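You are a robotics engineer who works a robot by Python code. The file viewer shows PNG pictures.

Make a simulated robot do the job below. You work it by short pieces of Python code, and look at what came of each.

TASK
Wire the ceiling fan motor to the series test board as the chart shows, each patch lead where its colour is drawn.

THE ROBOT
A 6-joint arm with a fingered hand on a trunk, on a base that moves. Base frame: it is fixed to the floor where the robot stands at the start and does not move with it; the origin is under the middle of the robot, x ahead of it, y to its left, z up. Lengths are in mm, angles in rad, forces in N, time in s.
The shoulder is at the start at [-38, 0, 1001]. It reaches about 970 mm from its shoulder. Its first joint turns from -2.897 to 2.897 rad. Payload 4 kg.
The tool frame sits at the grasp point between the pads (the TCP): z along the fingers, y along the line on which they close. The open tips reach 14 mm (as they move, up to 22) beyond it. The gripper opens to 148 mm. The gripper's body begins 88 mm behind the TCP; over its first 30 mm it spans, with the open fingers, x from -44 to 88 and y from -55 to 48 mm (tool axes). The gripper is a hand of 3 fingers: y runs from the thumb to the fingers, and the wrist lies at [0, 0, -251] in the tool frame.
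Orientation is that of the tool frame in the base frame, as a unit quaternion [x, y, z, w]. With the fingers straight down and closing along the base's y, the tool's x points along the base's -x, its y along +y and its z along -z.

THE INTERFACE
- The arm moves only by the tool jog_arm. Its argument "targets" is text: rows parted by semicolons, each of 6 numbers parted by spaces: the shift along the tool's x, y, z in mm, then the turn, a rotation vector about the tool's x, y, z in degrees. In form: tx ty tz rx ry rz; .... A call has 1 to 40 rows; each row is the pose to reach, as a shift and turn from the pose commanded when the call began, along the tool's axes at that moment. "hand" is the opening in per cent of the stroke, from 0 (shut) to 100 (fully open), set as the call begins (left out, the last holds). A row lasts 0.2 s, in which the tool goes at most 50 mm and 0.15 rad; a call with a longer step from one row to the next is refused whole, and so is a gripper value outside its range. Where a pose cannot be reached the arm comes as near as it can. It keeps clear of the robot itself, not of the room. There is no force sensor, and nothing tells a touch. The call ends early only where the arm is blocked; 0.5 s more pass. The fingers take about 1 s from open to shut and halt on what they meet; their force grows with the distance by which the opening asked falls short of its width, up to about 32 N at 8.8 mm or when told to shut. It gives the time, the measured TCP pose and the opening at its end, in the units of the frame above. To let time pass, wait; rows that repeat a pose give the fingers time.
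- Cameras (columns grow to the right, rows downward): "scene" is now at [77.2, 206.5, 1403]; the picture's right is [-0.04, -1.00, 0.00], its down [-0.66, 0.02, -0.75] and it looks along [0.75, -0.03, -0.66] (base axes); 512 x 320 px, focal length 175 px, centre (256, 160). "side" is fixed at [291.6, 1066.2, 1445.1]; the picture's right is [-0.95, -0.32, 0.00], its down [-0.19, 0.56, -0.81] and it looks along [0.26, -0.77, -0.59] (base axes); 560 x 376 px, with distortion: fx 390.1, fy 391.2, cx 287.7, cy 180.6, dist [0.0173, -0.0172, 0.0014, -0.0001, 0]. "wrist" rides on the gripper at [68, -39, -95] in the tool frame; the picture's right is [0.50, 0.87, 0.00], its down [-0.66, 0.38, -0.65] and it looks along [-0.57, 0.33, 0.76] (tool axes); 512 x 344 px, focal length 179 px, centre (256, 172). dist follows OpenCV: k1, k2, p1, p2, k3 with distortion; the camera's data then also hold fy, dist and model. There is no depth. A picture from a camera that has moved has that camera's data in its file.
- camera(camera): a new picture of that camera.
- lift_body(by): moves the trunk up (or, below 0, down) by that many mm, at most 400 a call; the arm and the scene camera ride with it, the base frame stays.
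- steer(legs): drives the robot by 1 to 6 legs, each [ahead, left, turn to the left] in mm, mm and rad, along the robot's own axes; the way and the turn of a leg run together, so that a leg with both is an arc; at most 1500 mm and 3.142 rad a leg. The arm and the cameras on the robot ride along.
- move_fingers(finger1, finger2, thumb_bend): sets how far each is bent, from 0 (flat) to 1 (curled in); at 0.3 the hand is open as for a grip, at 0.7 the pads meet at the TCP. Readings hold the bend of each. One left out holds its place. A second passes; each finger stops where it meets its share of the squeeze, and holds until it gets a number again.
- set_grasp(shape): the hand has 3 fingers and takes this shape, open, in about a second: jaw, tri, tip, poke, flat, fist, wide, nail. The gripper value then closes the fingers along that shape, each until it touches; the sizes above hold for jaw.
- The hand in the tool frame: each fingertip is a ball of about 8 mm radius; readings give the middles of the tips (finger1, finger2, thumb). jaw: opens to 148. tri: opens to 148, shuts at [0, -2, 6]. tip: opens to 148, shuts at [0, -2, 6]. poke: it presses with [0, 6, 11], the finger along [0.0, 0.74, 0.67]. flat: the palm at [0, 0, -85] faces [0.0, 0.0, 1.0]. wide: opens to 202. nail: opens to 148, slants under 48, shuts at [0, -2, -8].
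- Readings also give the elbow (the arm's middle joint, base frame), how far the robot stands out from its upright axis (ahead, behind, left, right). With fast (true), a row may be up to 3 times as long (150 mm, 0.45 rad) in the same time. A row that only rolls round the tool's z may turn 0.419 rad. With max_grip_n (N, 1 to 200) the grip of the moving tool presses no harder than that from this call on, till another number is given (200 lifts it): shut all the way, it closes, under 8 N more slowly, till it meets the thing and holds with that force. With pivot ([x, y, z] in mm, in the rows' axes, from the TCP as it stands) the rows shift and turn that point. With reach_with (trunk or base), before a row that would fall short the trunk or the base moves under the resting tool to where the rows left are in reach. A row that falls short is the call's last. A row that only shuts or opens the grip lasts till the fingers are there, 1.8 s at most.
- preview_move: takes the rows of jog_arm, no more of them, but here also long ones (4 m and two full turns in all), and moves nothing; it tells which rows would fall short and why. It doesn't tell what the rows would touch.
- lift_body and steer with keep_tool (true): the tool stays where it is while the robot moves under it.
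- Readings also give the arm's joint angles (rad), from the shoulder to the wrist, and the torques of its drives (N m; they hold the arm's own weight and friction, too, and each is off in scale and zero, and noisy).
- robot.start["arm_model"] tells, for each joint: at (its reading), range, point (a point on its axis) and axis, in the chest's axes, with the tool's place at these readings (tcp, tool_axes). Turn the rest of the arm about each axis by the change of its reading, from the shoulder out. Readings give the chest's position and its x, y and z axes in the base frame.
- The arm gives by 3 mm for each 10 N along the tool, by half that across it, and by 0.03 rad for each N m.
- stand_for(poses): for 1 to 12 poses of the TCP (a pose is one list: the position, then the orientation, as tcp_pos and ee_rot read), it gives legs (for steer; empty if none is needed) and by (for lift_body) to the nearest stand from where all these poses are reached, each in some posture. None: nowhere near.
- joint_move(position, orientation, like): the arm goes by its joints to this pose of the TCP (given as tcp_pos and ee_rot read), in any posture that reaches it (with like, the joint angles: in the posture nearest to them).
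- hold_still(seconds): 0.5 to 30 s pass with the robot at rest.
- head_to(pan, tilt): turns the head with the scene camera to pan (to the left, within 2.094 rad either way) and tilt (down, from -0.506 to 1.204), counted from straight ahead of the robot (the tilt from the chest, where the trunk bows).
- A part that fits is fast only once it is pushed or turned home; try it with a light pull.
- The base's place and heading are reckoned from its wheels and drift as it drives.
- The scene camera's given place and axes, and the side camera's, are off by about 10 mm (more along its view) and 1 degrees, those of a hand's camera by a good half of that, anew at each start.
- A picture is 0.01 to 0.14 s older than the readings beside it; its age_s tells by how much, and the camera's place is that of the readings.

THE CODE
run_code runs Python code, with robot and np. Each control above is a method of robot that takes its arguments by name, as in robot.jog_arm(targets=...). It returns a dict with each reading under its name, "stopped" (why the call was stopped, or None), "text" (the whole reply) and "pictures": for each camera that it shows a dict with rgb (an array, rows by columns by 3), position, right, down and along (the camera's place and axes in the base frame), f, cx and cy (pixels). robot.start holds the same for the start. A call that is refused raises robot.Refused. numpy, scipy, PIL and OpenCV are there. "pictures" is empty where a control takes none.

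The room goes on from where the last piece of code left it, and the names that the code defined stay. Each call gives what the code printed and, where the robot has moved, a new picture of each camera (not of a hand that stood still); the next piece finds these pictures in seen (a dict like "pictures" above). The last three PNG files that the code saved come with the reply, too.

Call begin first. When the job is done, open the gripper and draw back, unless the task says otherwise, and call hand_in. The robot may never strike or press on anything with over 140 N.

Request:
begin()

```text
The code runs in /workdir/runs/start0.
clock: 0.0
tcp_pos: [281.4, 200.0, 1110.4]
ee_rot: [0.0, 1.0, 0.0, -0.001]
grip_width: 147.8
shape: jaw
bend: [0.3, 0.3, 0.3]
fingertips: [[71.8, 41.2, 5.6], [-70.6, 41.1, 5.7], [-0.3, -81.8, 6.2]]
joint angles: [-0.691, -0.183, 0.0, 1.745, -0.127, 1.428, -0.871]
joint torques: [0.72, -8.5, 0.18, -10.16, -0.01, 0.08, 0.05]
elbow: [14.4, -20.6, 1372.5]
trunk travel left (down, up): [-150.0, 167.0]
robot x, y, heading: [1.5, 3.1, 0.002]
stands out: [364.0, 316.0, 338.0, 260.0]
chest position: [-67.4, 0.1, 1006.0]
chest axes: [[0.9806, 0.0, -0.196], [0.0, 1.0, 0.0], [0.196, 0.0, 0.9806]]
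head pan, tilt: [-0.037, 0.723]
at 0 s; pictures: scene, wrist, side
```

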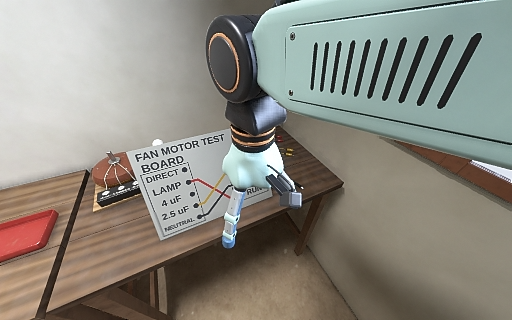

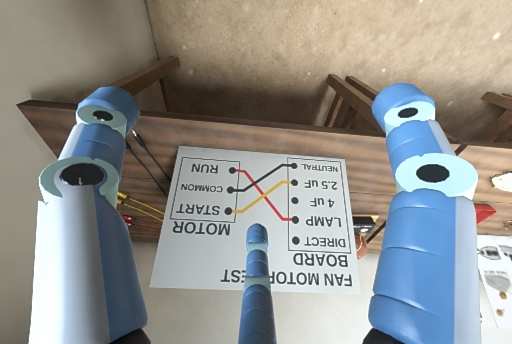

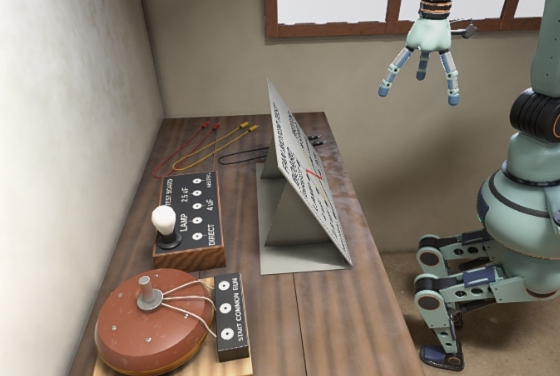

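```python
import numpy as np, cv2
from PIL import Image
print(robot.start.keys())
for k,v in robot.start.items():
    if k not in ('pictures','text'): print(k, v)
for c,p in robot.start['pictures'].items():
    print(c, {k:v for k,v in p.items() if k!='rgb'})
def save(p,name,s=3,box=None):
    a=p['rgb'] if isinstance(p,dict) else p
    im=Image.fromarray(np.asarray(a).astype(np.uint8))
    if box: im=im.crop(box)
    im=im.resize((int(im.width*s),int(im.height*s)),Image.LANCZOS)
    im.save(name)
P=robot.start['pictures']
save(P['side'],'side.png',3)
save(P['wrist'],'wrist.png',3)
save(P['scene'],'scene.png',3)
```

```text
dict_keys(['stopped', 'text', 'clock', 'tcp_pos', 'ee_rot', 'grip_width', 'shape', 'bend', 'fingertips', 'joint angles', 'joint torques', 'elbow', 'trunk travel left (down, up)', 'robot x, y, heading', 'stands out', 'chest position', 'chest axes', 'head pan, tilt', 'pictures', 'arm_model'])
stopped None
clock 0.0
tcp_pos [281.4, 200.0, 1110.4]
ee_rot [0.0, 1.0, 0.0, -0.001]
grip_width 147.8
shape jaw
bend [0.3, 0.3, 0.3]
fingertips [[71.8, 41.2, 5.6], [-70.6, 41.1, 5.7], [-0.3, -81.8, 6.2]]
joint angles [-0.691, -0.183, 0.0, 1.745, -0.127, 1.428, -0.871]
joint torques [0.72, -8.5, 0.18, -10.16, -0.01, 0.08, 0.05]
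elbow [14.4, -20.6, 1372.5]
trunk travel left (down, up) [-150.0, 167.0]
robot x, y, heading [1.5, 3.1, 0.002]
stands out [364.0, 316.0, 338.0, 260.0]
chest position [-67.4, 0.1, 1006.0]
chest axes [[0.9806, 0.0, -0.196], [0.0, 1.0, 0.0], [0.196, 0.0, 0.9806]]
head pan, tilt [-0.037, 0.723]
arm_model {'at': [-0.69045, -0.18291, 0.0, 1.74585, -0.12671, 1.42698, -0.87162], 'range': [[-2.86234, 2.86234], [-1.46608, 2.05949], [0.0, 0.0], [0.03491, 2.56563], [-2.86234, 2.86234], [-2.00713, 2.00713], [-3.00197, 3.00197]], 'point': [[30.0, 0.0, -167.5], [30.0, 0.0, 0.0], [14.2, -13.0, 110.4], [6.3, -19.6, 375.1], [91.3, 50.7, 414.0], [272.5, 200.3, 415.8], [286.2, 200.3, 347.2]], 'axis': [[0.0, 0.0, -1.0], [-0.6369, 0.7709, 0.0], [0.0, 0.0, 0.0], [-0.6369, 0.7709, 0.0], [0.7709, 0.6369, 0.008], [-0.631, 0.7654, -0.1263], [0.1961, -0.0001, -0.9806]], 'slides': [False, False, False, False, False, False, False], 'tcp': [321.7, 200.3, 170.0], 'tool_axes': [[-0.9806, 0.0001, -0.1961], [0.0001, 1.0, -0.0001], [0.1961, -0.0001, -0.9806]]}
scene {'position': array([  77.2,  206.5, 1403. ]), 'right': array([-0.0361, -0.9993,  0.    ]), 'down': array([-0.661 ,  0.0239, -0.75  ]), 'along': array([ 0.7495, -0.0271, -0.6614]), 'f': 175.2, 'cx': 256.0, 'cy': 160.0, 'age_s': 0.043}
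wrist {'position': array([ 214.5,  164.4, 1204.7]), 'right': array([-0.4993,  0.8664,  0.    ]), 'down': array([0.6563, 0.3782, 0.6529]), 'along': array([ 0.5657,  0.326 , -0.7574]), 'f': 178.8, 'cx': 256.0, 'cy': 172.0, 'age_s': 0.042}
side {'position': array([ 291.6, 1066.2, 1445.1]), 'right': array([-0.9476, -0.3194,  0.    ]), 'down': array([-0.1877,  0.5569, -0.8091]), 'along': array([ 0.2584, -0.7667, -0.5877]), 'f': 390.1, 'cx': 287.7, 'cy': 180.6, 'fy': 391.2, 'dist': array([ 0.0173, -0.0172,  0.0014, -0.0001,  0.    ]), 'model': 'radial', 'age_s': 0.028}
at 0 s; pictures: side.png, wrist.png, scene.png
```

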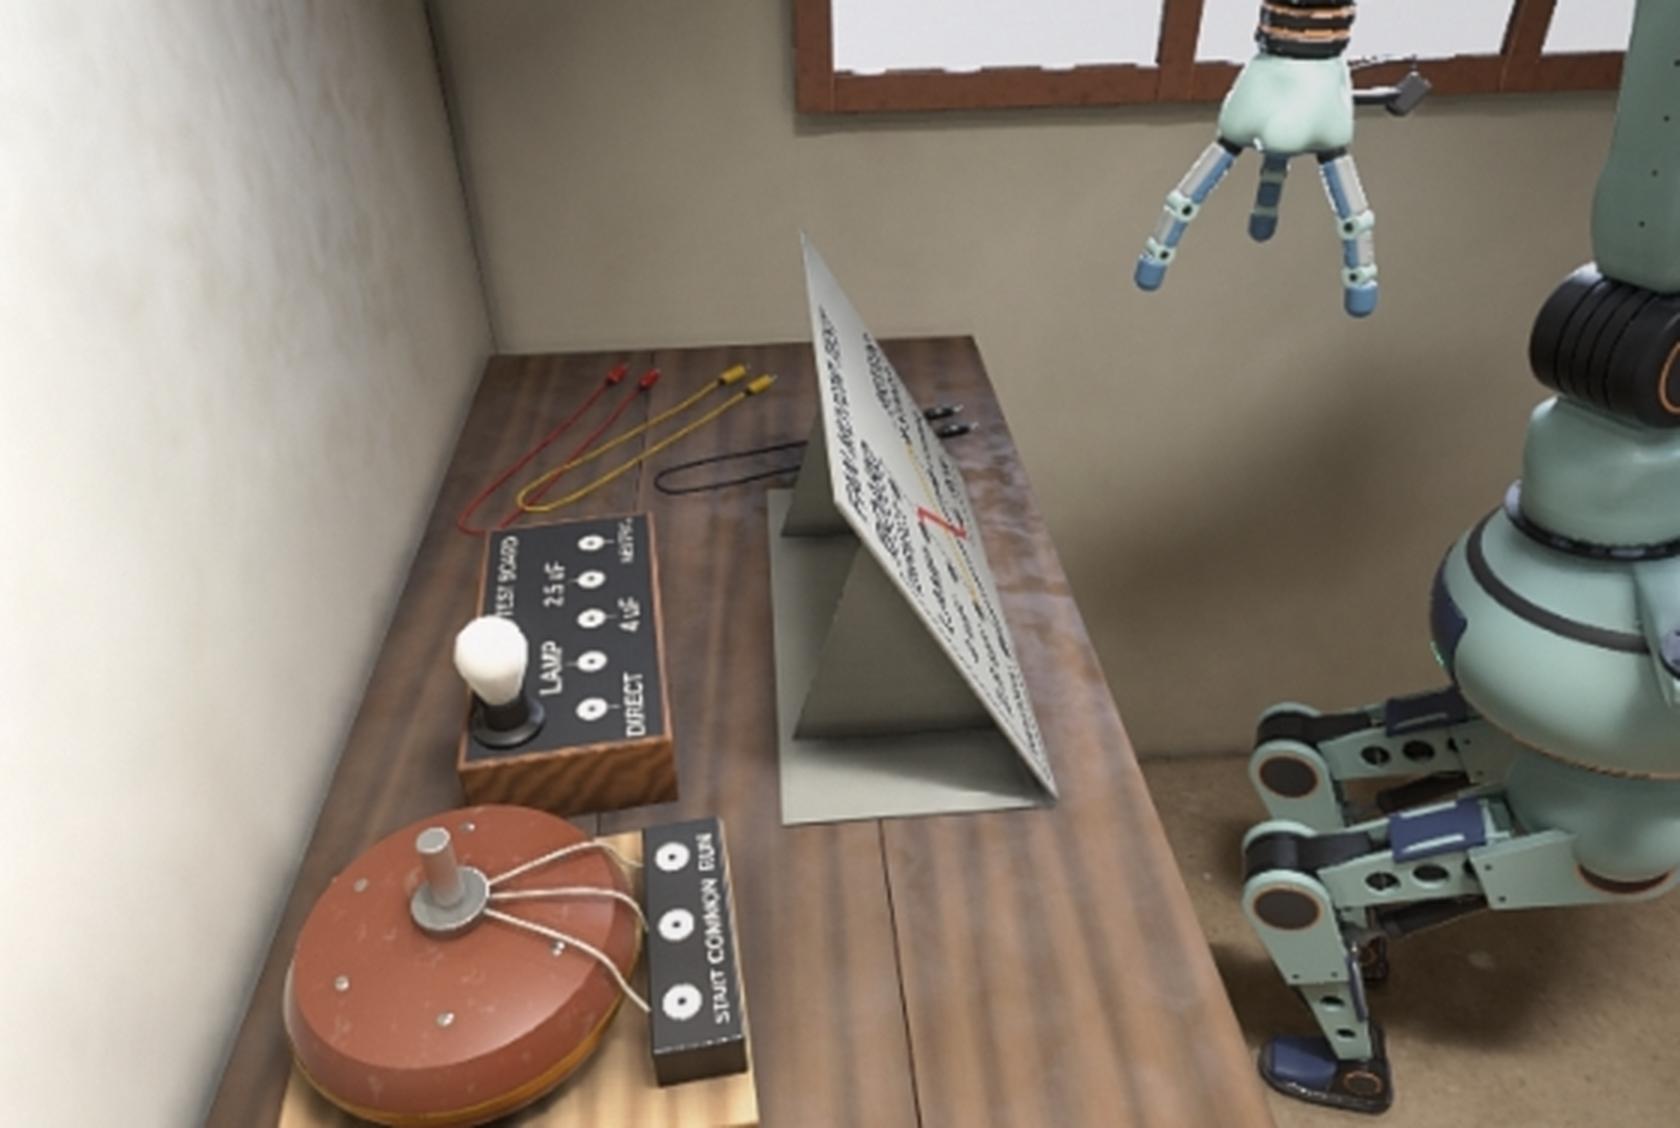

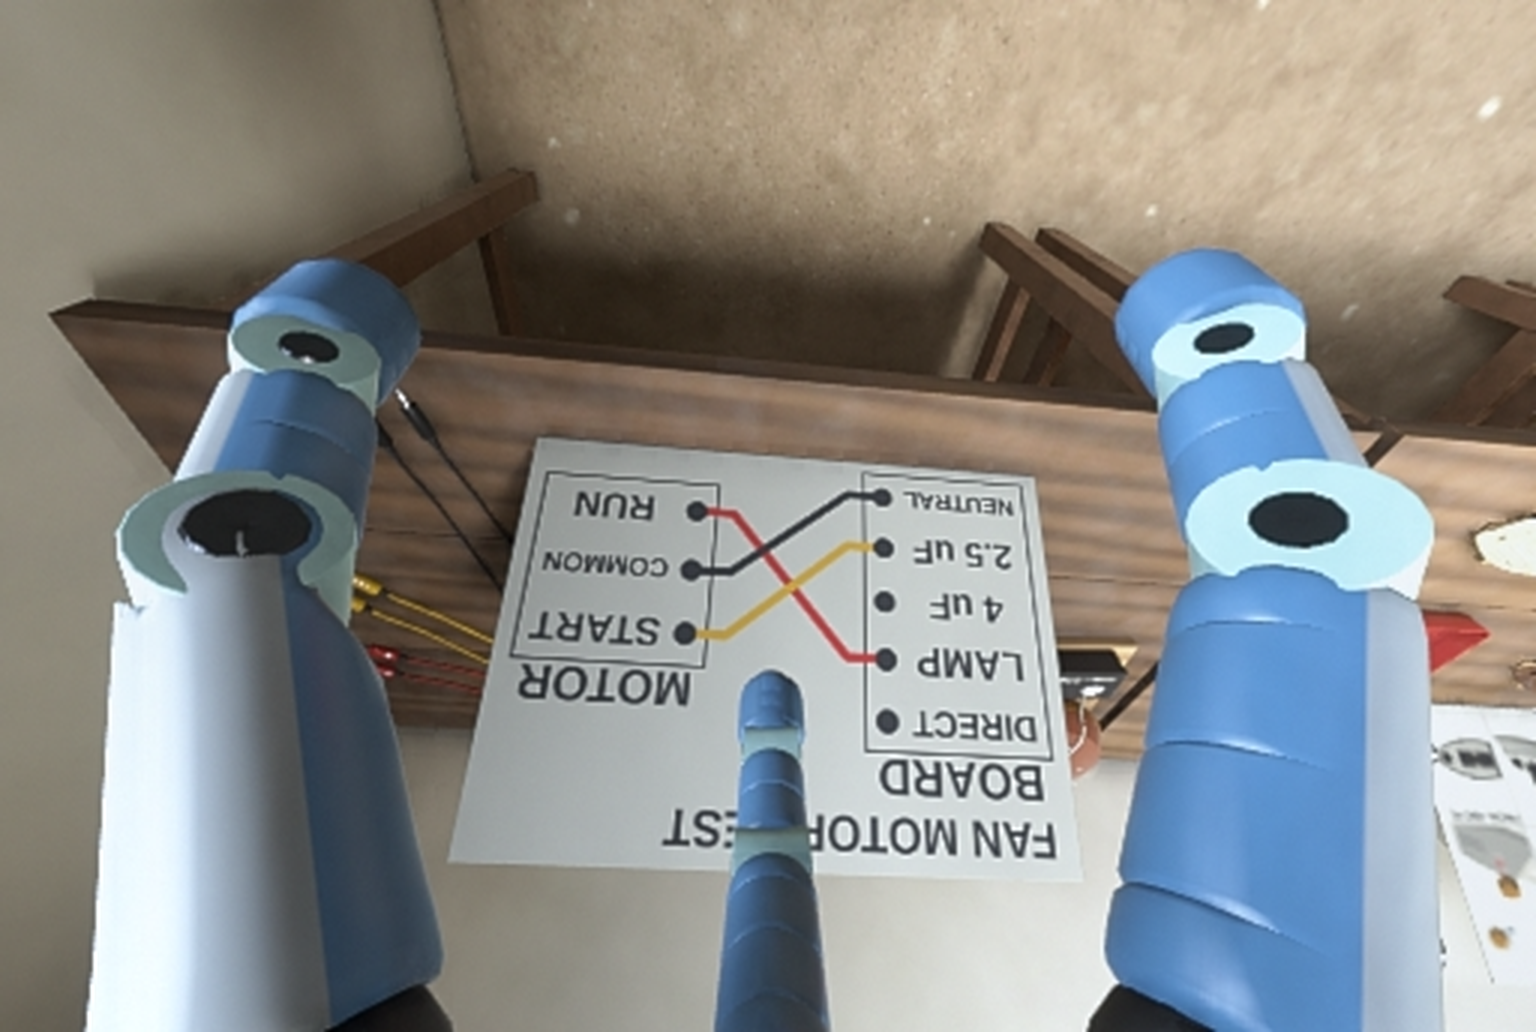

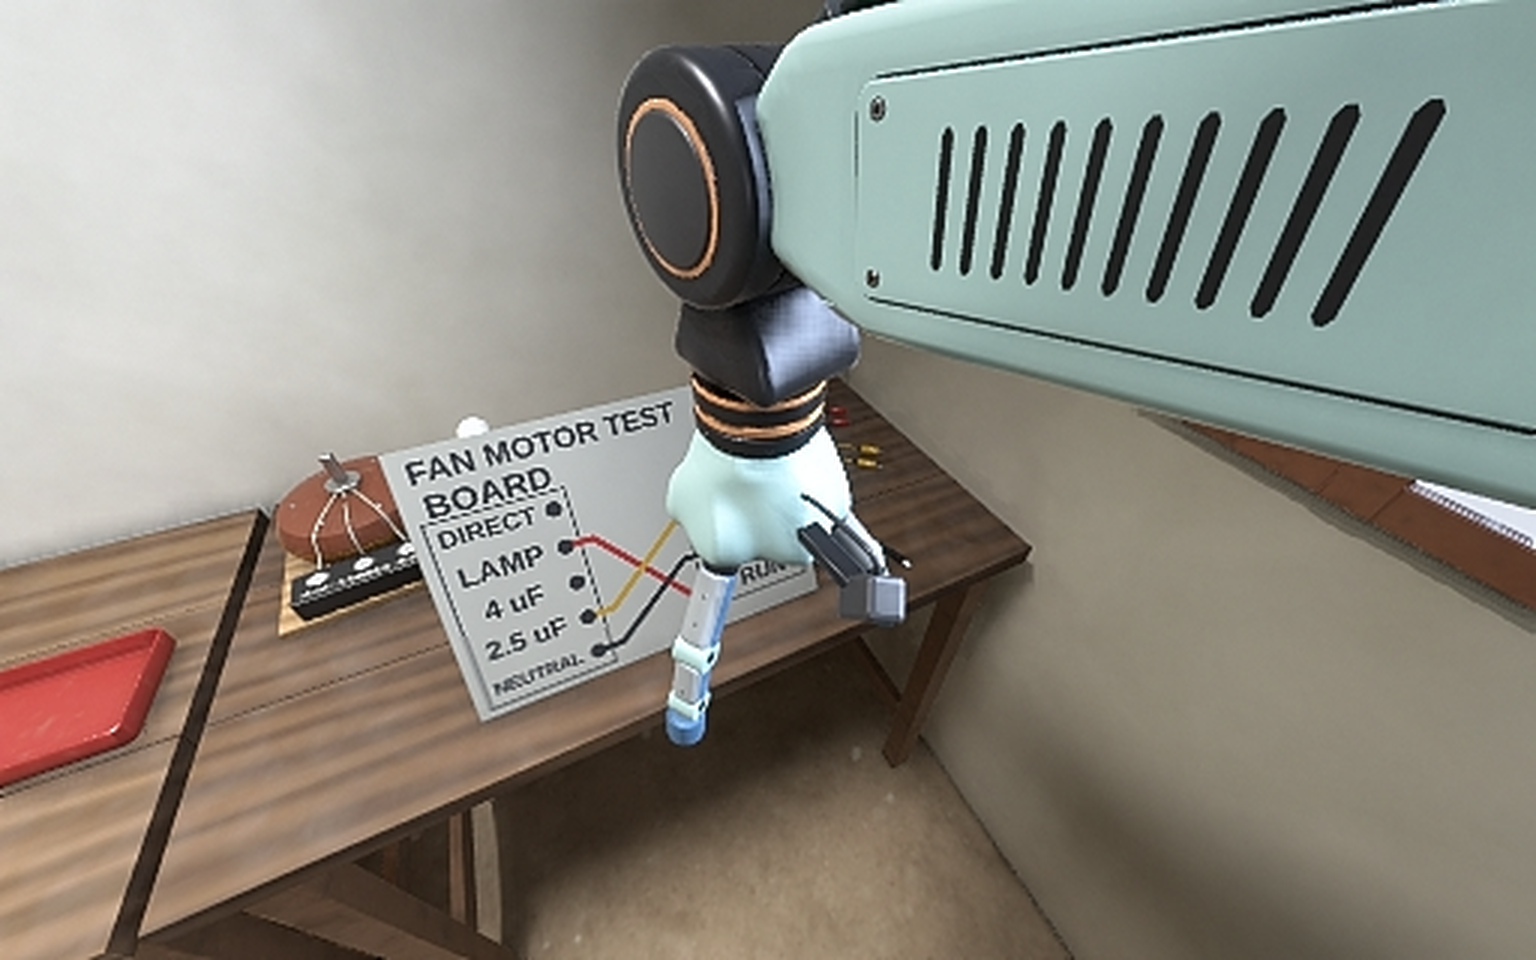

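```python
from scipy.spatial.transform import Rotation as Rot
def ray(p,u,v):
    if 'dist' in p:
        K=np.array([[p['f'],0,p['cx']],[0,p['fy'],p['cy']],[0,0,1]])
        x,y=cv2.undistortPoints(np.array([[[u,v]]],float),K,np.array(p['dist']))[0,0]
    else:
        x=(u-p['cx'])/p['f']; y=(v-p['cy'])/p['f']
    d=np.array(p['right'])*x+np.array(p['down'])*y+np.array(p['along'])
    return np.array(p['position'],float), d/np.linalg.norm(d)
def proj(p,X):
    d=np.array(X,float)-p['position']
    x,y,z=d@p['right'],d@p['down'],d@p['along']
    if 'dist' in p:
        K=np.array([[p['f'],0,p['cx']],[0,p['fy'],p['cy']],[0,0,1]])
        return cv2.projectPoints(np.array([[x,y,z]]),np.zeros(3),np.zeros(3),K,np.array(p['dist']))[0][0,0]
    return np.array([p['cx']+p['f']*x/z,p['cy']+p['f']*y/z])
def tri(*obs):
    A=np.zeros((3,3));b=np.zeros(3);rs=[]
    for p,u,v in obs:
        o,d=ray(p,u,v);M=np.eye(3)-np.outer(d,d);A+=M;b+=M@o;rs.append((o,M))
    X=np.linalg.solve(A,b)
    return X,[round(float(np.linalg.norm(M@(X-o))),1) for o,M in rs]
def onz(p,u,v,z):
    o,d=ray(p,u,v);return o+d*(z-o[2])/d[2]
np.set_printoptions(precision=1,suppress=True)
S,W,C=P['side'],P['wrist'],P['scene']
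print('table corner near right',tri((S,973/3,337/3),(W,52/3,315/3),(C,1030/3,545/3)))
print('chart top left',tri((S,836/3,500/3),(W,1083/3,880/3),(C,380/3,457/3)))
print('chart top right',tri((S,803/3,230/3),(W,449/3,861/3)))
print('chart bot left',tri((S,1056/3,797/3),(W,1034/3,478/3),(C,482/3,720/3)))
print('chart bot right',tri((W,538/3,437/3),(C,817/3,590/3)))
print('bulb',tri((S,491/3,652/3),(C,472/3,430/3)))
print('START',tri((S,682/3,1001/3),(C,317/3,579/3)))
print('COMMON',tri((S,676/3,924/3),(C,364/3,564/3)))
print('RUN',tri((S,672/3,856/3),(C,407/3,550/3)))
print('shaft top',tri((S,433/3,838/3),(C,325/3,456/3)))
print('yellow',tri((S,760/3,384/3),(C,868/3,464/3)),tri((S,733/3,375/3),(C,868/3,450/3)))
```

```text
table corner near right (array([ 580.8, -198.3,  820.6]), [7.4, 9.0, 1.6])
chart top left (array([ 478. ,  563.6, 1087.7]), [3.1, 2.0, 2.9])
chart top right (array([ 642.9,  184.3, 1085.8]), [6.4, 6.4])
chart bot left (array([341.6, 505. , 831.6]), [0.4, 1.8, 2.0])
chart bot right (array([427.2, 136.5, 935.4]), [4.5, 4.5])
bulb (array([698.7, 608.3, 955.5]), [6.0, 6.0])
START (array([502.2, 751. , 878.9]), [2.7, 2.7])
COMMON (array([526.7, 707.5, 877. ]), [2.1, 2.1])
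RUN (array([550. , 664.6, 876.2]), [1.6, 1.6])
shaft top (array([626.8, 761.2, 974.4]), [2.5, 2.5])
yellow (array([769.1,   8.8, 823.1]), [0.5, 0.5]) (array([804.3,   2.9, 825.6]), [0.8, 0.8])
at 0 s; pictures: none, as the robot has not moved
```

```python
ZT=826
for n,(u,v) in dict(cornerNR=(973,337),cornerFR=(492,355),edgeN=(1278,1125),edgeF=(205,1125),red1=(617,376),red2=(650,379),yel1=(733,375),yel2=(760,384),blk1=(940,412),blk2=(955,430),redloop=(460,528),yelloop=(520,505),blkloop=(657,485),standFL=(783,824),standFR=(768,490),standNL=(1056,803),boardNL=(678,798),boardFL=(466,808)).items():
    print(n,onz(S,u/3,v/3,ZT))
for n,(u,v) in dict(DIRECT=(592,709),LAMP=(592,661),uf4=(591,618),uf25=(591,579),NEUT=(591,543)).items():
    print(n,onz(S,u/3,v/3,880))
def topview(p,z,x0,x1,y0,y1,res=1.0,th=0):
    # rows: u descending, cols: v descending
    us=np.arange(x1,x0,-res);vs=np.arange(y1,y0,-res)
    U,V=np.meshgrid(us,vs,indexing='ij')
    X=np.stack([U*np.cos(th)-V*np.sin(th),U*np.sin(th)+V*np.cos(th),np.full_like(U,z)],-1)-p['position']
    x,y,zz=X@p['right'],X@p['down'],X@p['along']
    zz=np.where(zz<1,1e-3,zz)
    x=x/zz;y=y/zz
    if 'dist' in p:
        k1,k2,p1,p2,k3=p['dist'];r2=x*x+y*y;f=1+k1*r2+k2*r2*r2
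        x,y=x*f+2*p1*x*y+p2*(r2+2*x*x),y*f+p1*(r2+2*y*y)+2*p2*x*y
    mx=(p['cx']+p['f']*x).astype(np.float32);my=(p['cy']+p.get('fy',p['f'])*y).astype(np.float32)
    return cv2.remap(np.asarray(p['rgb']).astype(np.uint8),mx,my,cv2.INTER_CUBIC)
Image.fromarray(topview(S,ZT,200,1200,-300,900)).save('top.png')
```

```text
cornerNR [ 571.9 -173.3  826. ]
cornerFR [1085.1   48.9  826. ]
edgeN [185.9 687.2 826. ]
edgeF [728.  869.6 826. ]
red1 [924.6  48.4 826. ]
red2 [886.5  43.  826. ]
yel1 [802.9   4.8 826. ]
yel2 [766.2  14.6 826. ]
blk1 [561.1  10.8 826. ]
blk2 [536.4  41.8 826. ]
redloop [919.6 355.6 826. ]
yelloop [888.1 305.7 826. ]
blkloop [781.8 233.9 826. ]
standFL [511.8 582.2 826. ]
standFR [677.1 207.8 826. ]
standNL [340.7 505.  826. ]
boardNL [589.1 584.  826. ]
boardFL [722.7 638.  826. ]
DIRECT [654.2 572.7 880. ]
LAMP [678.6 529.2 880. ]
uf4 [703.3 486.7 880. ]
uf25 [727.1 444.3 880. ]
NEUT [750.9 401.7 880. ]
at 0 s; pictures: top.png
```

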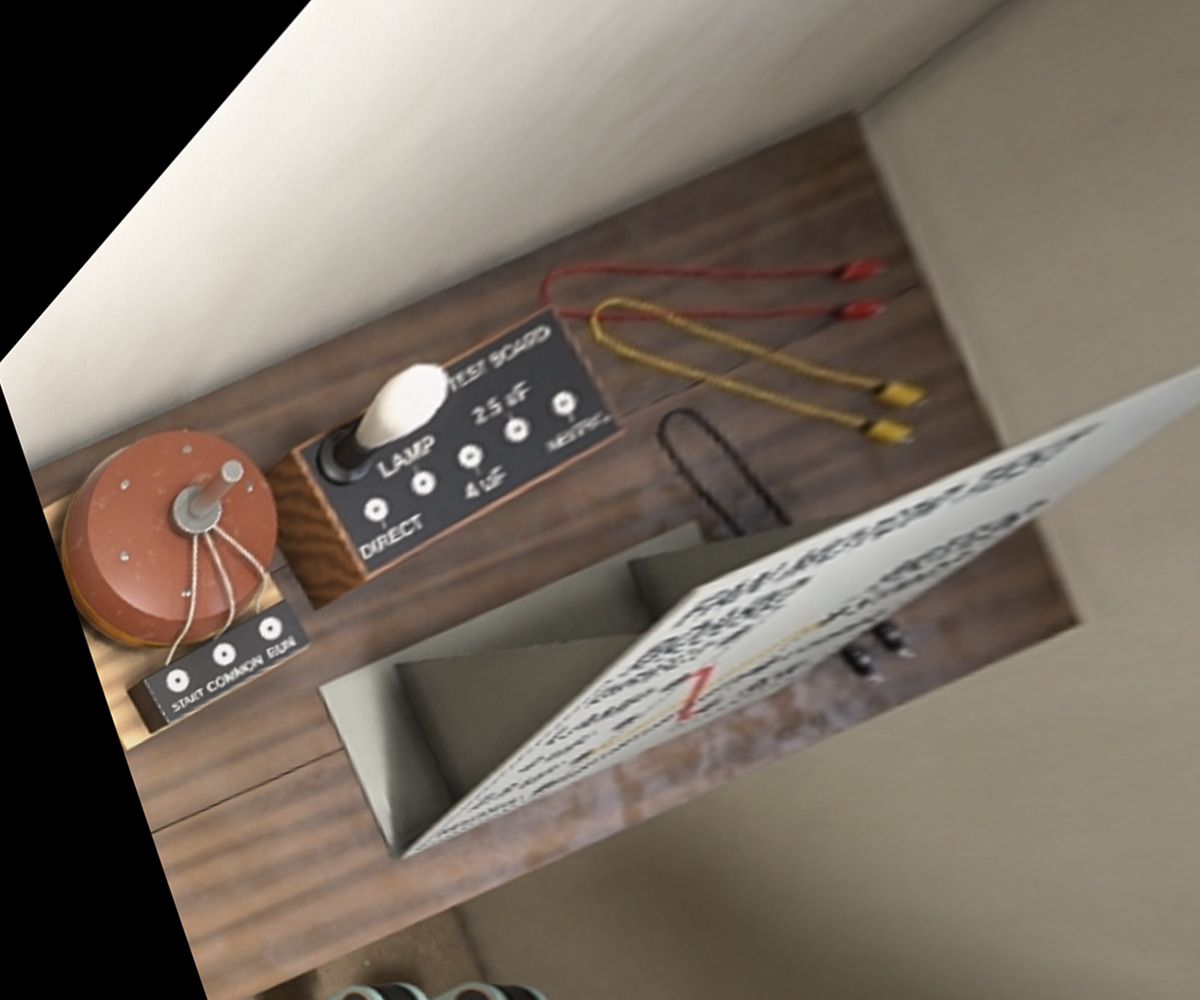

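```python
TH=np.radians(24.2)
U_=np.array([np.cos(TH),np.sin(TH),0]);V_=np.array([-np.sin(TH),np.cos(TH),0]);Z_=np.array([0,0,1.])
RT=np.stack([U_,V_,Z_],1)
def B(u,v,z): return RT@np.array([u,v,z],float)
def T(X): return RT.T@np.array(X,float)
last=dict(robot.start)
def upd(r):
    global last
    last=r
    if r.get('stopped'): print('STOPPED',r['stopped'])
    return r
def pose(r=None):
    r=r or last
    return np.array(r['tcp_pos'],float),Rot.from_quat(r['ee_rot']).as_matrix()
def hand(h,n=1,**k):
    return upd(robot.jog_arm(targets=';'.join(['0 0 0 0 0 0']*n),hand=h,**k))
def cam(c):
    r=robot.camera(camera=c); return r['pictures'][c]
ims=[]
for sh in ['jaw','tri','tip','nail']:
    upd(robot.set_grasp(shape=sh))
    row=[]
    for h in [30,10,0]:
        r=hand(h,3)
        print(sh,h,r['grip_width'],r['bend'],r['fingertips'], list(r['pictures'].keys()))
        if h==10:
            w=cam('wrist');s=cam('side')
            row=np.concatenate([np.asarray(w['rgb']),cv2.resize(np.asarray(s['rgb'])[0:115,380:480],(299,344),interpolation=cv2.INTER_CUBIC)],1)
    ims.append(row)
Image.fromarray(np.concatenate([np.concatenate(ims[:2],1),np.concatenate(ims[2:],1)],0)).save('shapes.png')
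print(r['text'])
```

```text
jaw 30 43.6 [0.58, 0.58, 0.58] [[25.8, 15.4, 6.5], [-25.8, 14.9, 5.7], [-0.6, -29.4, 5.3]] []
jaw 10 14.3 [0.67, 0.67, 0.66] [[12.2, 7.4, 4.8], [-12.3, 7.9, 5.3], [-0.5, -15.0, 5.9]] []
jaw 0 0.0 [0.71, 0.71, 0.71] [[5.5, 3.1, 5.4], [-4.1, 3.5, 5.8], [0.4, -4.7, 5.3]] []
tri 30 43.0 [0.58, 0.58, 0.58] [[25.9, 15.0, 6.0], [-25.8, 15.0, 5.9], [0.6, -29.7, 5.6]] []
tri 10 12.9 [0.66, 0.66, 0.66] [[13.1, 7.2, 6.1], [-12.6, 6.9, 6.0], [0.0, -15.3, 6.4]] []
tri 0 0.0 [0.71, 0.71, 0.7] [[4.7, 3.7, 6.2], [-5.1, 4.3, 5.6], [0.2, -3.8, 4.6]] []
tip 30 43.2 [0.58, 0.58, 0.58] [[26.1, 14.9, 5.2], [-26.3, 15.1, 6.8], [0.2, -30.7, 5.9]] []
tip 10 14.3 [0.67, 0.67, 0.66] [[12.6, 7.7, 5.0], [-13.1, 6.9, 4.8], [0.2, -15.4, 6.3]] []
tip 0 0.0 [0.71, 0.71, 0.7] [[5.2, 3.9, 6.6], [-5.4, 4.2, 5.9], [-0.1, -4.0, 6.5]] []
nail 30 42.8 [0.62, 0.62, 0.51] [[25.6, 14.7, -8.8], [-26.2, 14.6, -8.3], [-0.3, -30.0, -7.8]] []
nail 10 13.9 [0.72, 0.72, 0.59] [[13.2, 7.1, -7.6], [-12.5, 7.0, -7.8], [0.4, -15.0, -7.6]] []
nail 0 0.0 [0.75, 0.75, 0.84] [[5.6, 2.6, -8.4], [-5.2, 4.3, -7.7], [0.2, -5.4, -8.7]] []
clock: 26.4
tcp_pos: [281.4, 200.0, 1110.4]
ee_rot: [0.0, 1.0, 0.0, -0.001]
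grip_width: 0.0
shape: nail
bend: [0.75, 0.75, 0.84]
fingertips: [[5.6, 2.6, -8.4], [-5.2, 4.3, -7.7], [0.2, -5.4, -8.7]]
joint angles: [-0.691, -0.183, 0.0, 1.745, -0.127, 1.428, -0.871]
joint torques: [0.58, -8.46, -0.05, -10.27, -0.05, 0.09, 0.03]
elbow: [14.4, -20.6, 1372.5]
joints allow a turn about the tool's z of: [3.84, -2.094]
trunk travel left (down, up): [-150.0, 167.0]
robot x, y, heading: [1.5, 3.1, 0.002]
stands out: [339.0, 316.0, 338.0, 260.0]
chest position: [-67.4, 0.1, 1006.0]
chest axes: [[0.9806, 0.0, -0.196], [0.0, 1.0, 0.0], [0.196, 0.0, 0.9806]]
head pan, tilt: [-0.037, 0.723]
at 26 s; pictures: scene, wrist, side, shapes.png
```

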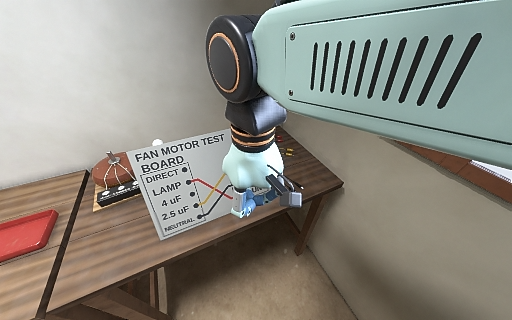

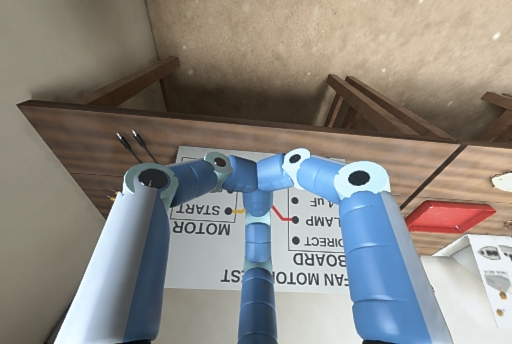

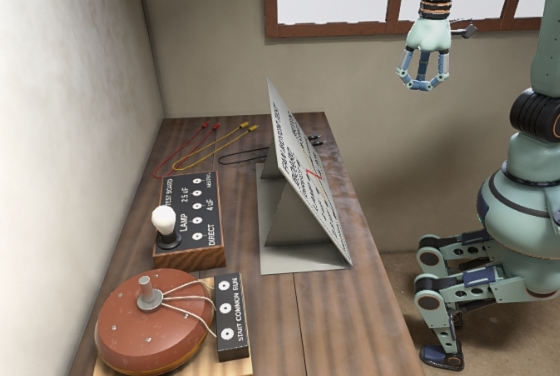

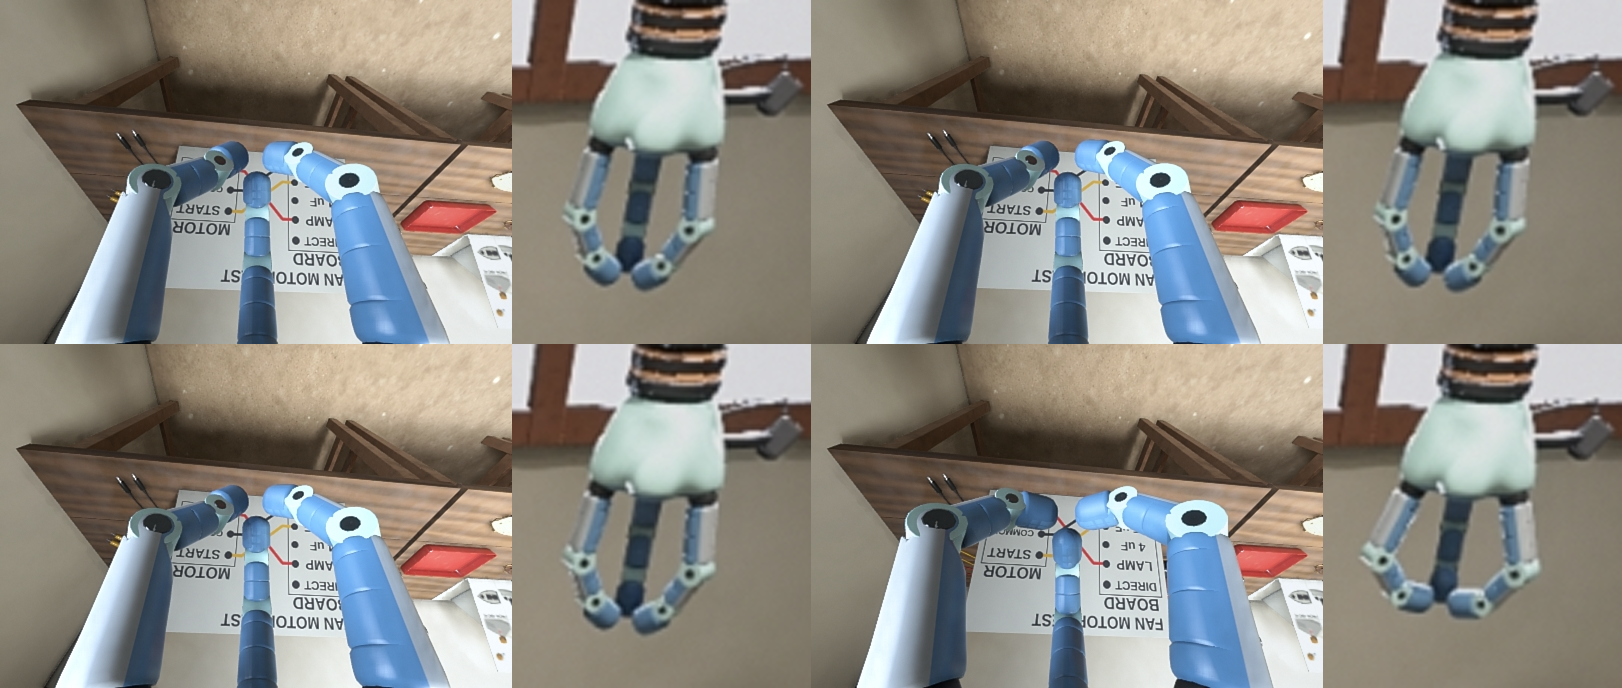

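```python
upd(robot.set_grasp(shape='jaw'))
r=upd(robot.lift_body(by=100));print(r['text'])
r=upd(robot.steer(legs=[[0,0,0.42],[170,0,0]]));print(r['text'])
print(T(r['tcp_pos']))
```

```text
clock: 29.3
tcp_pos: [280.6, 200.7, 1209.2]
ee_rot: [0.0, 1.0, 0.0, -0.001]
grip_width: 145.8
shape: jaw
bend: [0.3, 0.3, 0.31]
fingertips: [[70.4, 41.1, 6.0], [-70.9, 40.8, 6.4], [-0.3, -81.7, 6.0]]
joint angles: [-0.67, -0.164, 0.0, 1.754, -0.098, 1.429, -0.894]
joint torques: [0.26, -8.33, 0.29, -10.56, -0.16, 0.13, 0.06]
elbow: [7.8, -14.7, 1473.2]
trunk travel left (down, up): [-250.0, 67.0]
robot x, y, heading: [1.5, 3.1, 0.002]
stands out: [363.0, 294.0, 338.0, 260.0]
chest position: [-61.6, 0.0, 1101.3]
chest axes: [[0.9881, 0.0, -0.1539], [0.0, 1.0, 0.0], [0.1539, 0.0, 0.9881]]
head pan, tilt: [-0.037, 0.723]
clock: 32.5
tcp_pos: [336.9, 364.4, 1210.3]
ee_rot: [-0.204, 0.979, 0.0, -0.001]
grip_width: 145.8
shape: jaw
bend: [0.3, 0.3, 0.31]
fingertips: [[70.4, 41.1, 6.0], [-70.9, 40.8, 6.4], [-0.3, -81.7, 6.0]]
joint angles: [-0.67, -0.164, 0.0, 1.754, -0.098, 1.431, -0.894]
joint torques: [0.71, -8.39, 0.16, -10.23, -0.15, 0.08, 0.07]
elbow: [174.0, 60.7, 1473.5]
trunk travel left (down, up): [-249.0, 68.0]
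robot x, y, heading: [159.2, 69.1, 0.41]
stands out: [364.0, 293.0, 338.0, 260.0]
chest position: [102.3, 46.0, 1103.0]
chest axes: [[0.9056, 0.3952, -0.1543], [-0.4, 0.9165, 0.0], [0.1415, 0.0617, 0.988]]
head pan, tilt: [-0.037, 0.723]
[ 456.7  194.3 1210.3]
at 32 s; pictures: scene, wrist, side
```

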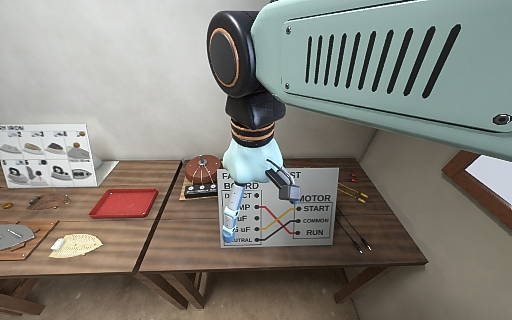

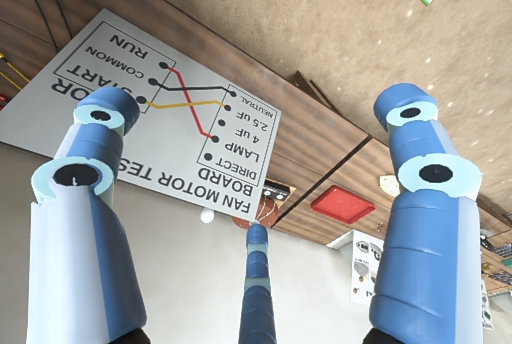

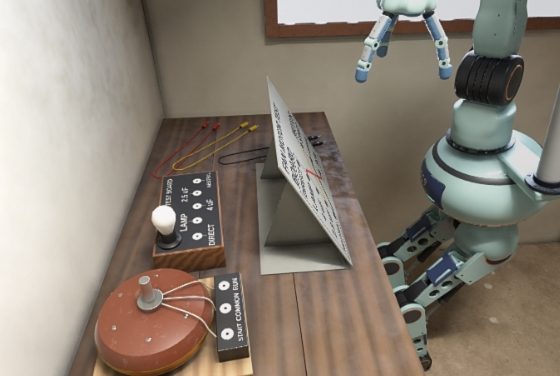

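```python
AM=robot.start['arm_model']
q0=np.array(AM['at']);PT=np.array(AM['point'],float);AX=np.array(AM['axis'],float);RNG=np.array(AM['range'])
def fk(q,chest=None):
    cp,cR=chest or (np.array(last['chest position']),np.array(last['chest axes']).T)
    R=np.eye(3);t=np.zeros(3);pts=[]
    for i in range(7):
        pts.append(cp+cR@(R@PT[i]+t))
        if i==2: continue
        Ri=Rot.from_rotvec(AX[i]/np.linalg.norm(AX[i])*(q[i]-q0[i])).as_matrix()
        t=t+R@(PT[i]-Ri@PT[i]);R=R@Ri
    return cp+cR@(R@np.array(AM['tcp'])+t),cR@R@np.array(AM['tool_axes']).T,pts
print(fk(last['joint angles'])[:2],pose())
from scipy.optimize import least_squares
def ik(p,R,q=None,chest=None):
    q=np.array(q if q is not None else last['joint angles'],float);idx=[0,1,3,4,5,6]
    def f(x):
        qq=q.copy();qq[idx]=x;pp,RR,_=fk(qq,chest)
        return np.r_[pp-p,200*Rot.from_matrix(RR@R.T).as_rotvec()]
    s=least_squares(f,np.clip(q[idx],RNG[idx,0]+1e-3,RNG[idx,1]-1e-3),bounds=(RNG[idx,0],RNG[idx,1]))
    qq=q.copy();qq[idx]=s.x
    return qq,np.linalg.norm(s.fun)
def rows_to(wps,step=35,astep=0.12,start=None):
    p0,R0=start or pose();rows=[];pa,Ra=p0,R0
    for p,R in wps:
        rv=Rot.from_matrix(Ra.T@R).as_rotvec()
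        n=int(max(1,np.ceil(np.linalg.norm(p-pa)/step),np.ceil(np.linalg.norm(rv)/astep)))
        for i in range(1,n+1):
            pi=pa+(p-pa)*i/n;Ri=Ra@Rot.from_rotvec(rv*i/n).as_matrix()
            rows.append((pi,Ri))
        pa,Ra=p,R
    return rows
def fmt(rows,p0,R0):
    return ';'.join(' '.join('%.3f'%x for x in np.r_[R0.T@(p-p0),np.degrees(Rot.from_matrix(R0.T@R).as_rotvec())]) for p,R in rows)
def go(wps,step=35,astep=0.12,**k):
    if isinstance(wps,tuple): wps=[wps]
    rows=rows_to(wps,step,astep)
    while rows:
        p0,R0=pose()
        r=upd(robot.jog_arm(targets=fmt(rows[:40],p0,R0),**k));tgt=rows[:40][-1];rows=rows[40:]
        p1,R1=pose()
        if r['stopped'] or np.linalg.norm(p1-tgt[0])>12: print('short',r['text']);break
    p1,R1=pose();p,R=wps[-1]
    print('at',T(p1),'err',T(p1-p),'%.1fdeg'%np.degrees(Rot.from_matrix(R1@R.T).magnitude()),'q',np.round(last['joint angles'],2).tolist(),'w',last['grip_width'])
    return r
def check(wps,verbose=False):
    if isinstance(wps,tuple): wps=[wps]
    q=np.array(last['joint angles']);worst=0
    for p,R in rows_to(wps,60,0.2):
        q,e=ik(p,R,q);worst=max(worst,e)
        if verbose:
            pts=fk(q)[2];print(T(p),np.round(q,2).tolist(),'%.1f'%e,'elbow',T(pts[3]),'wrist',T(pts[5]))
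    pts=fk(q)[2]
    print('worst %.1f'%worst,np.round(q,2).tolist(),'elbow',T(pts[3]),'wrist',T(pts[5]))
    return q
def Rtool(z,y):
    # z, y given in table coords
    z=np.array(z,float);z/=np.linalg.norm(z);y=np.array(y,float);y-=z*(y@z);y/=np.linalg.norm(y)
    return RT@np.stack([np.cross(y,z),y,z],1)
def Rdown(yaw):
    a=np.radians(yaw);return Rtool([0,0,-1],[-np.sin(a),np.cos(a),0])
print(T(fk(last['joint angles'])[2][1]))
check([(B(480,-100,1200),Rdown(0)),(B(520,-220,1150),Rdown(0)),(B(520,-220,950),Rdown(0))],True)
check([(B(860,-330,840),Rdown(0))])
check([(B(770,480,900),Rdown(0))])
```

```text
(array([ 336.1,  366.3, 1210.8]), array([[-0.9, -0.4,  0. ],
       [-0.4,  0.9, -0. ],
       [-0. , -0. , -1. ]])) (array([ 336.9,  364.4, 1210.3]), array([[-0.9, -0.4, -0. ],
       [-0.4,  0.9, -0. ],
       [ 0. ,  0. , -1. ]]))
[ 141.8   -0.3 1098.4]
[ 461.3  135.4 1208.2] [-0.49, -0.24, 0.0, 1.83, -0.07, 1.42, -1.07] 0.0 elbow [ 153.6  -25.2 1473.7] wrist [ 461.7  135.3 1458.9]
[ 466.    76.6 1206.2] [-0.29, -0.29, 0.0, 1.87, -0.04, 1.41, -1.28] 0.0 elbow [ 132.8  -20.5 1474.1] wrist [ 466.3   76.5 1456.8]
[ 470.7   17.7 1204.1] [-0.08, -0.3, 0.0, 1.88, -0.01, 1.41, -1.5] 0.0 elbow [ 124.5   -6.1 1474.3] wrist [ 470.8   17.6 1454.8]
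[ 475.3  -41.1 1202.1] [0.13, -0.28, 0.0, 1.87, 0.02, 1.4, -1.72] 0.0 elbow [ 132.     8.9 1474.5] wrist [ 475.4  -41.2 1452.7]
[ 480. -100. 1200.] [0.33, -0.23, 0.0, 1.84, 0.05, 1.39, -1.92] 0.0 elbow [ 152.9   15.7 1474.2] wrist [ 479.9 -100.  1450.7]
[ 493.3 -140.  1183.3] [0.43, -0.16, 0.0, 1.81, 0.07, 1.35, -2.02] 0.0 elbow [ 181.     8.  1472.6] wrist [ 493.3 -140.  1434. ]
[ 506.7 -180.  1166.7] [0.51, -0.07, 0.0, 1.76, 0.08, 1.31, -2.11] 0.0 elbow [ 209.6   -6.6 1468.5] wrist [ 506.6 -180.  1417.3]
[ 520. -220. 1150.] [0.58, 0.02, 0.0, 1.7, 0.09, 1.29, -2.18] 0.0 elbow [ 237.4  -26.7 1461.4] wrist [ 519.9 -220.  1400.7]
[ 520. -220. 1100.] [0.57, 0.05, 0.0, 1.81, 0.09, 1.15, -2.18] 0.0 elbow [ 247.4  -32.9 1458.2] wrist [ 519.9 -220.  1350.7]
[ 520. -220. 1050.] [0.56, 0.1, 0.0, 1.9, 0.1, 1.01, -2.19] 0.0 elbow [ 262.5  -42.3 1452.4] wrist [ 519.9 -220.  1300.7]
[ 520. -220. 1000.] [0.55, 0.17, 0.0, 1.97, 0.11, 0.87, -2.19] 0.0 elbow [ 282.4  -54.6 1443.2] wrist [ 519.9 -220.  1250.7]
[ 520. -220.  950.] [0.54, 0.25, 0.0, 2.02, 0.12, 0.74, -2.2] 0.0 elbow [ 306.3  -69.2 1429.8] wrist [ 519.9 -220.  1200.7]
worst 0.0 [0.54, 0.25, 0.0, 2.02, 0.12, 0.74, -2.2] elbow [ 306.3  -69.2 1429.8] wrist [ 519.9 -220.  1200.7]
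worst 41.4 [0.42, 1.34, 0.0, 0.21, 0.06, 1.29, -2.01] elbow [ 483.8 -157.3 1092.9] wrist [ 799.8 -302.4 1087.8]
worst 42.7 [-0.68, 1.28, 0.0, 0.21, -0.1, 1.36, -0.91] elbow [ 440.2  227.8 1122.8] wrist [ 715.8  438.5 1145.5]
at 32 s; pictures: none, as the robot has not moved
```

```python
r=go([(B(470,-200,1200),Rdown(0)),(B(500,-225,1100),Rdown(0)),(B(500,-225,950),Rdown(0))])
r=upd(robot.head_to(pan=-0.7,tilt=0.9))
w1=cam('wrist');save(w1,'w.png',3)
```

```text
at [ 501.6 -222.   949.6] err [ 1.6  3.  -0.4] 0.2deg q [0.57, 0.22, 0.0, 2.07, 0.13, 0.72, -2.24] w 145.8
at 39 s; pictures: scene, wrist, side, w.png
```

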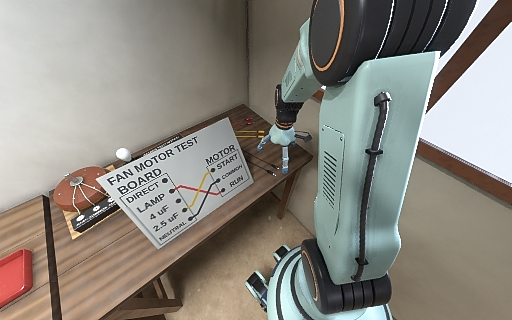

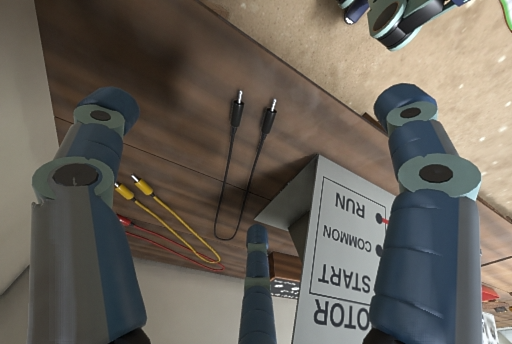

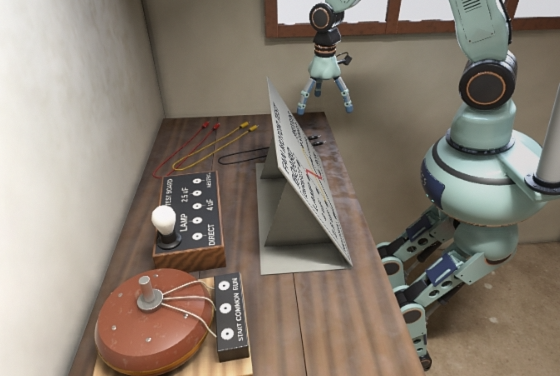

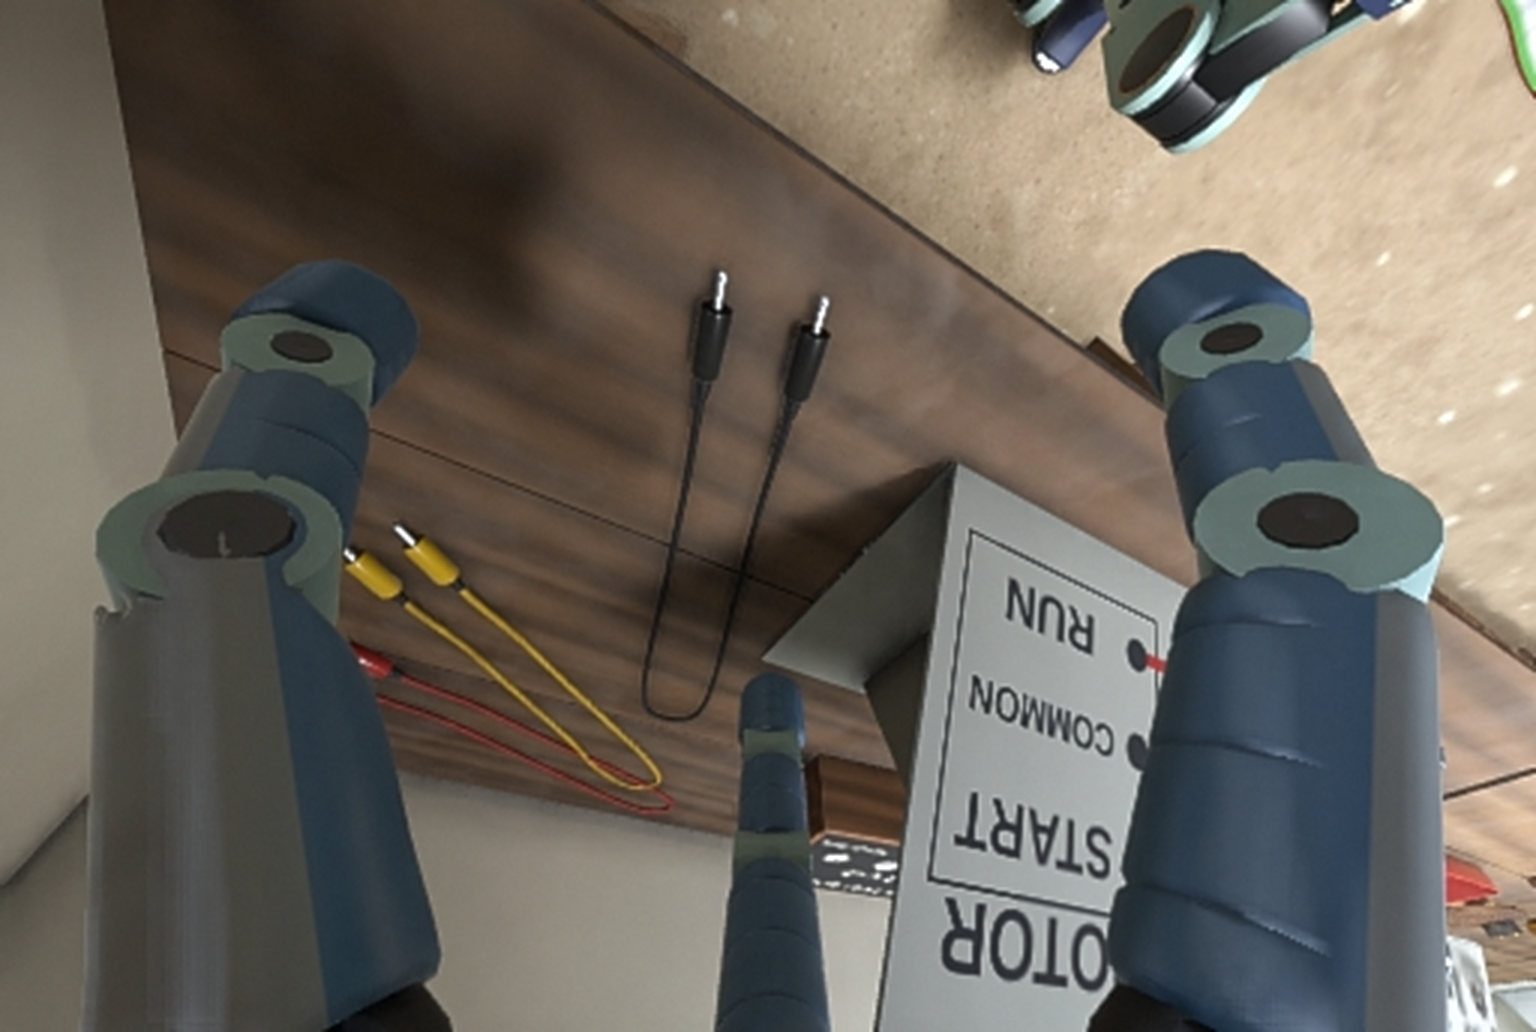

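```python
views=[]
def snap(c='wrist'):
    r=robot.camera(camera=c);p=dict(r['pictures'][c])
    if 'tcp_pos' in r: p['pose']=pose(r)
    else: p['pose']=pose()
    if c=='wrist': views.append(p)
    return p
w=snap();print(robot.camera(camera='wrist').keys())
r=go((B(500,-225,880),Rdown(0)));w2=snap()
r=go((B(520,-225,880),Rdown(-45)));w3=snap()
r=go((B(520,-225,880),Rdown(50)));w4=snap()
def grid(ims,n=2):
    ims=[np.asarray(i['rgb'] if isinstance(i,dict) else i).astype(np.uint8) for i in ims]
    while len(ims)%n: ims.append(np.zeros_like(ims[0]))
    return np.concatenate([np.concatenate(ims[i:i+n],1) for i in range(0,len(ims),n)],0)
def crop(p,box,s):
    a=np.asarray(p['rgb'] if isinstance(p,dict) else p).astype(np.uint8)
    return np.array(Image.fromarray(a).crop(box).resize((int((box[2]-box[0])*s),int((box[3]-box[1])*s)),Image.BICUBIC))
Image.fromarray(grid([crop(x,(156,20,356,220),4) for x in (w,w2,w3,w4)])).save('w.png')
```

```text
dict_keys(['stopped', 'text', 'taken', 'pictures'])
at [ 499.8 -225.7  880.9] err [-0.2 -0.7  0.9] 0.2deg q [0.56, 0.37, 0.0, 2.1, 0.16, 0.55, -2.27] w 145.8
at [ 518.8 -228.8  880.1] err [-1.2 -3.8  0.1] 0.5deg q [0.54, 0.39, 0.0, 2.05, 0.14, 0.56, -1.45] w 145.8
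at [ 521.4 -222.5  878.8] err [ 1.4  2.5 -1.2] 3.8deg q [0.52, 0.39, 0.0, 2.05, 0.13, 0.56, -3.02] w 145.8
at 45 s; pictures: scene, wrist, side, w.png
```

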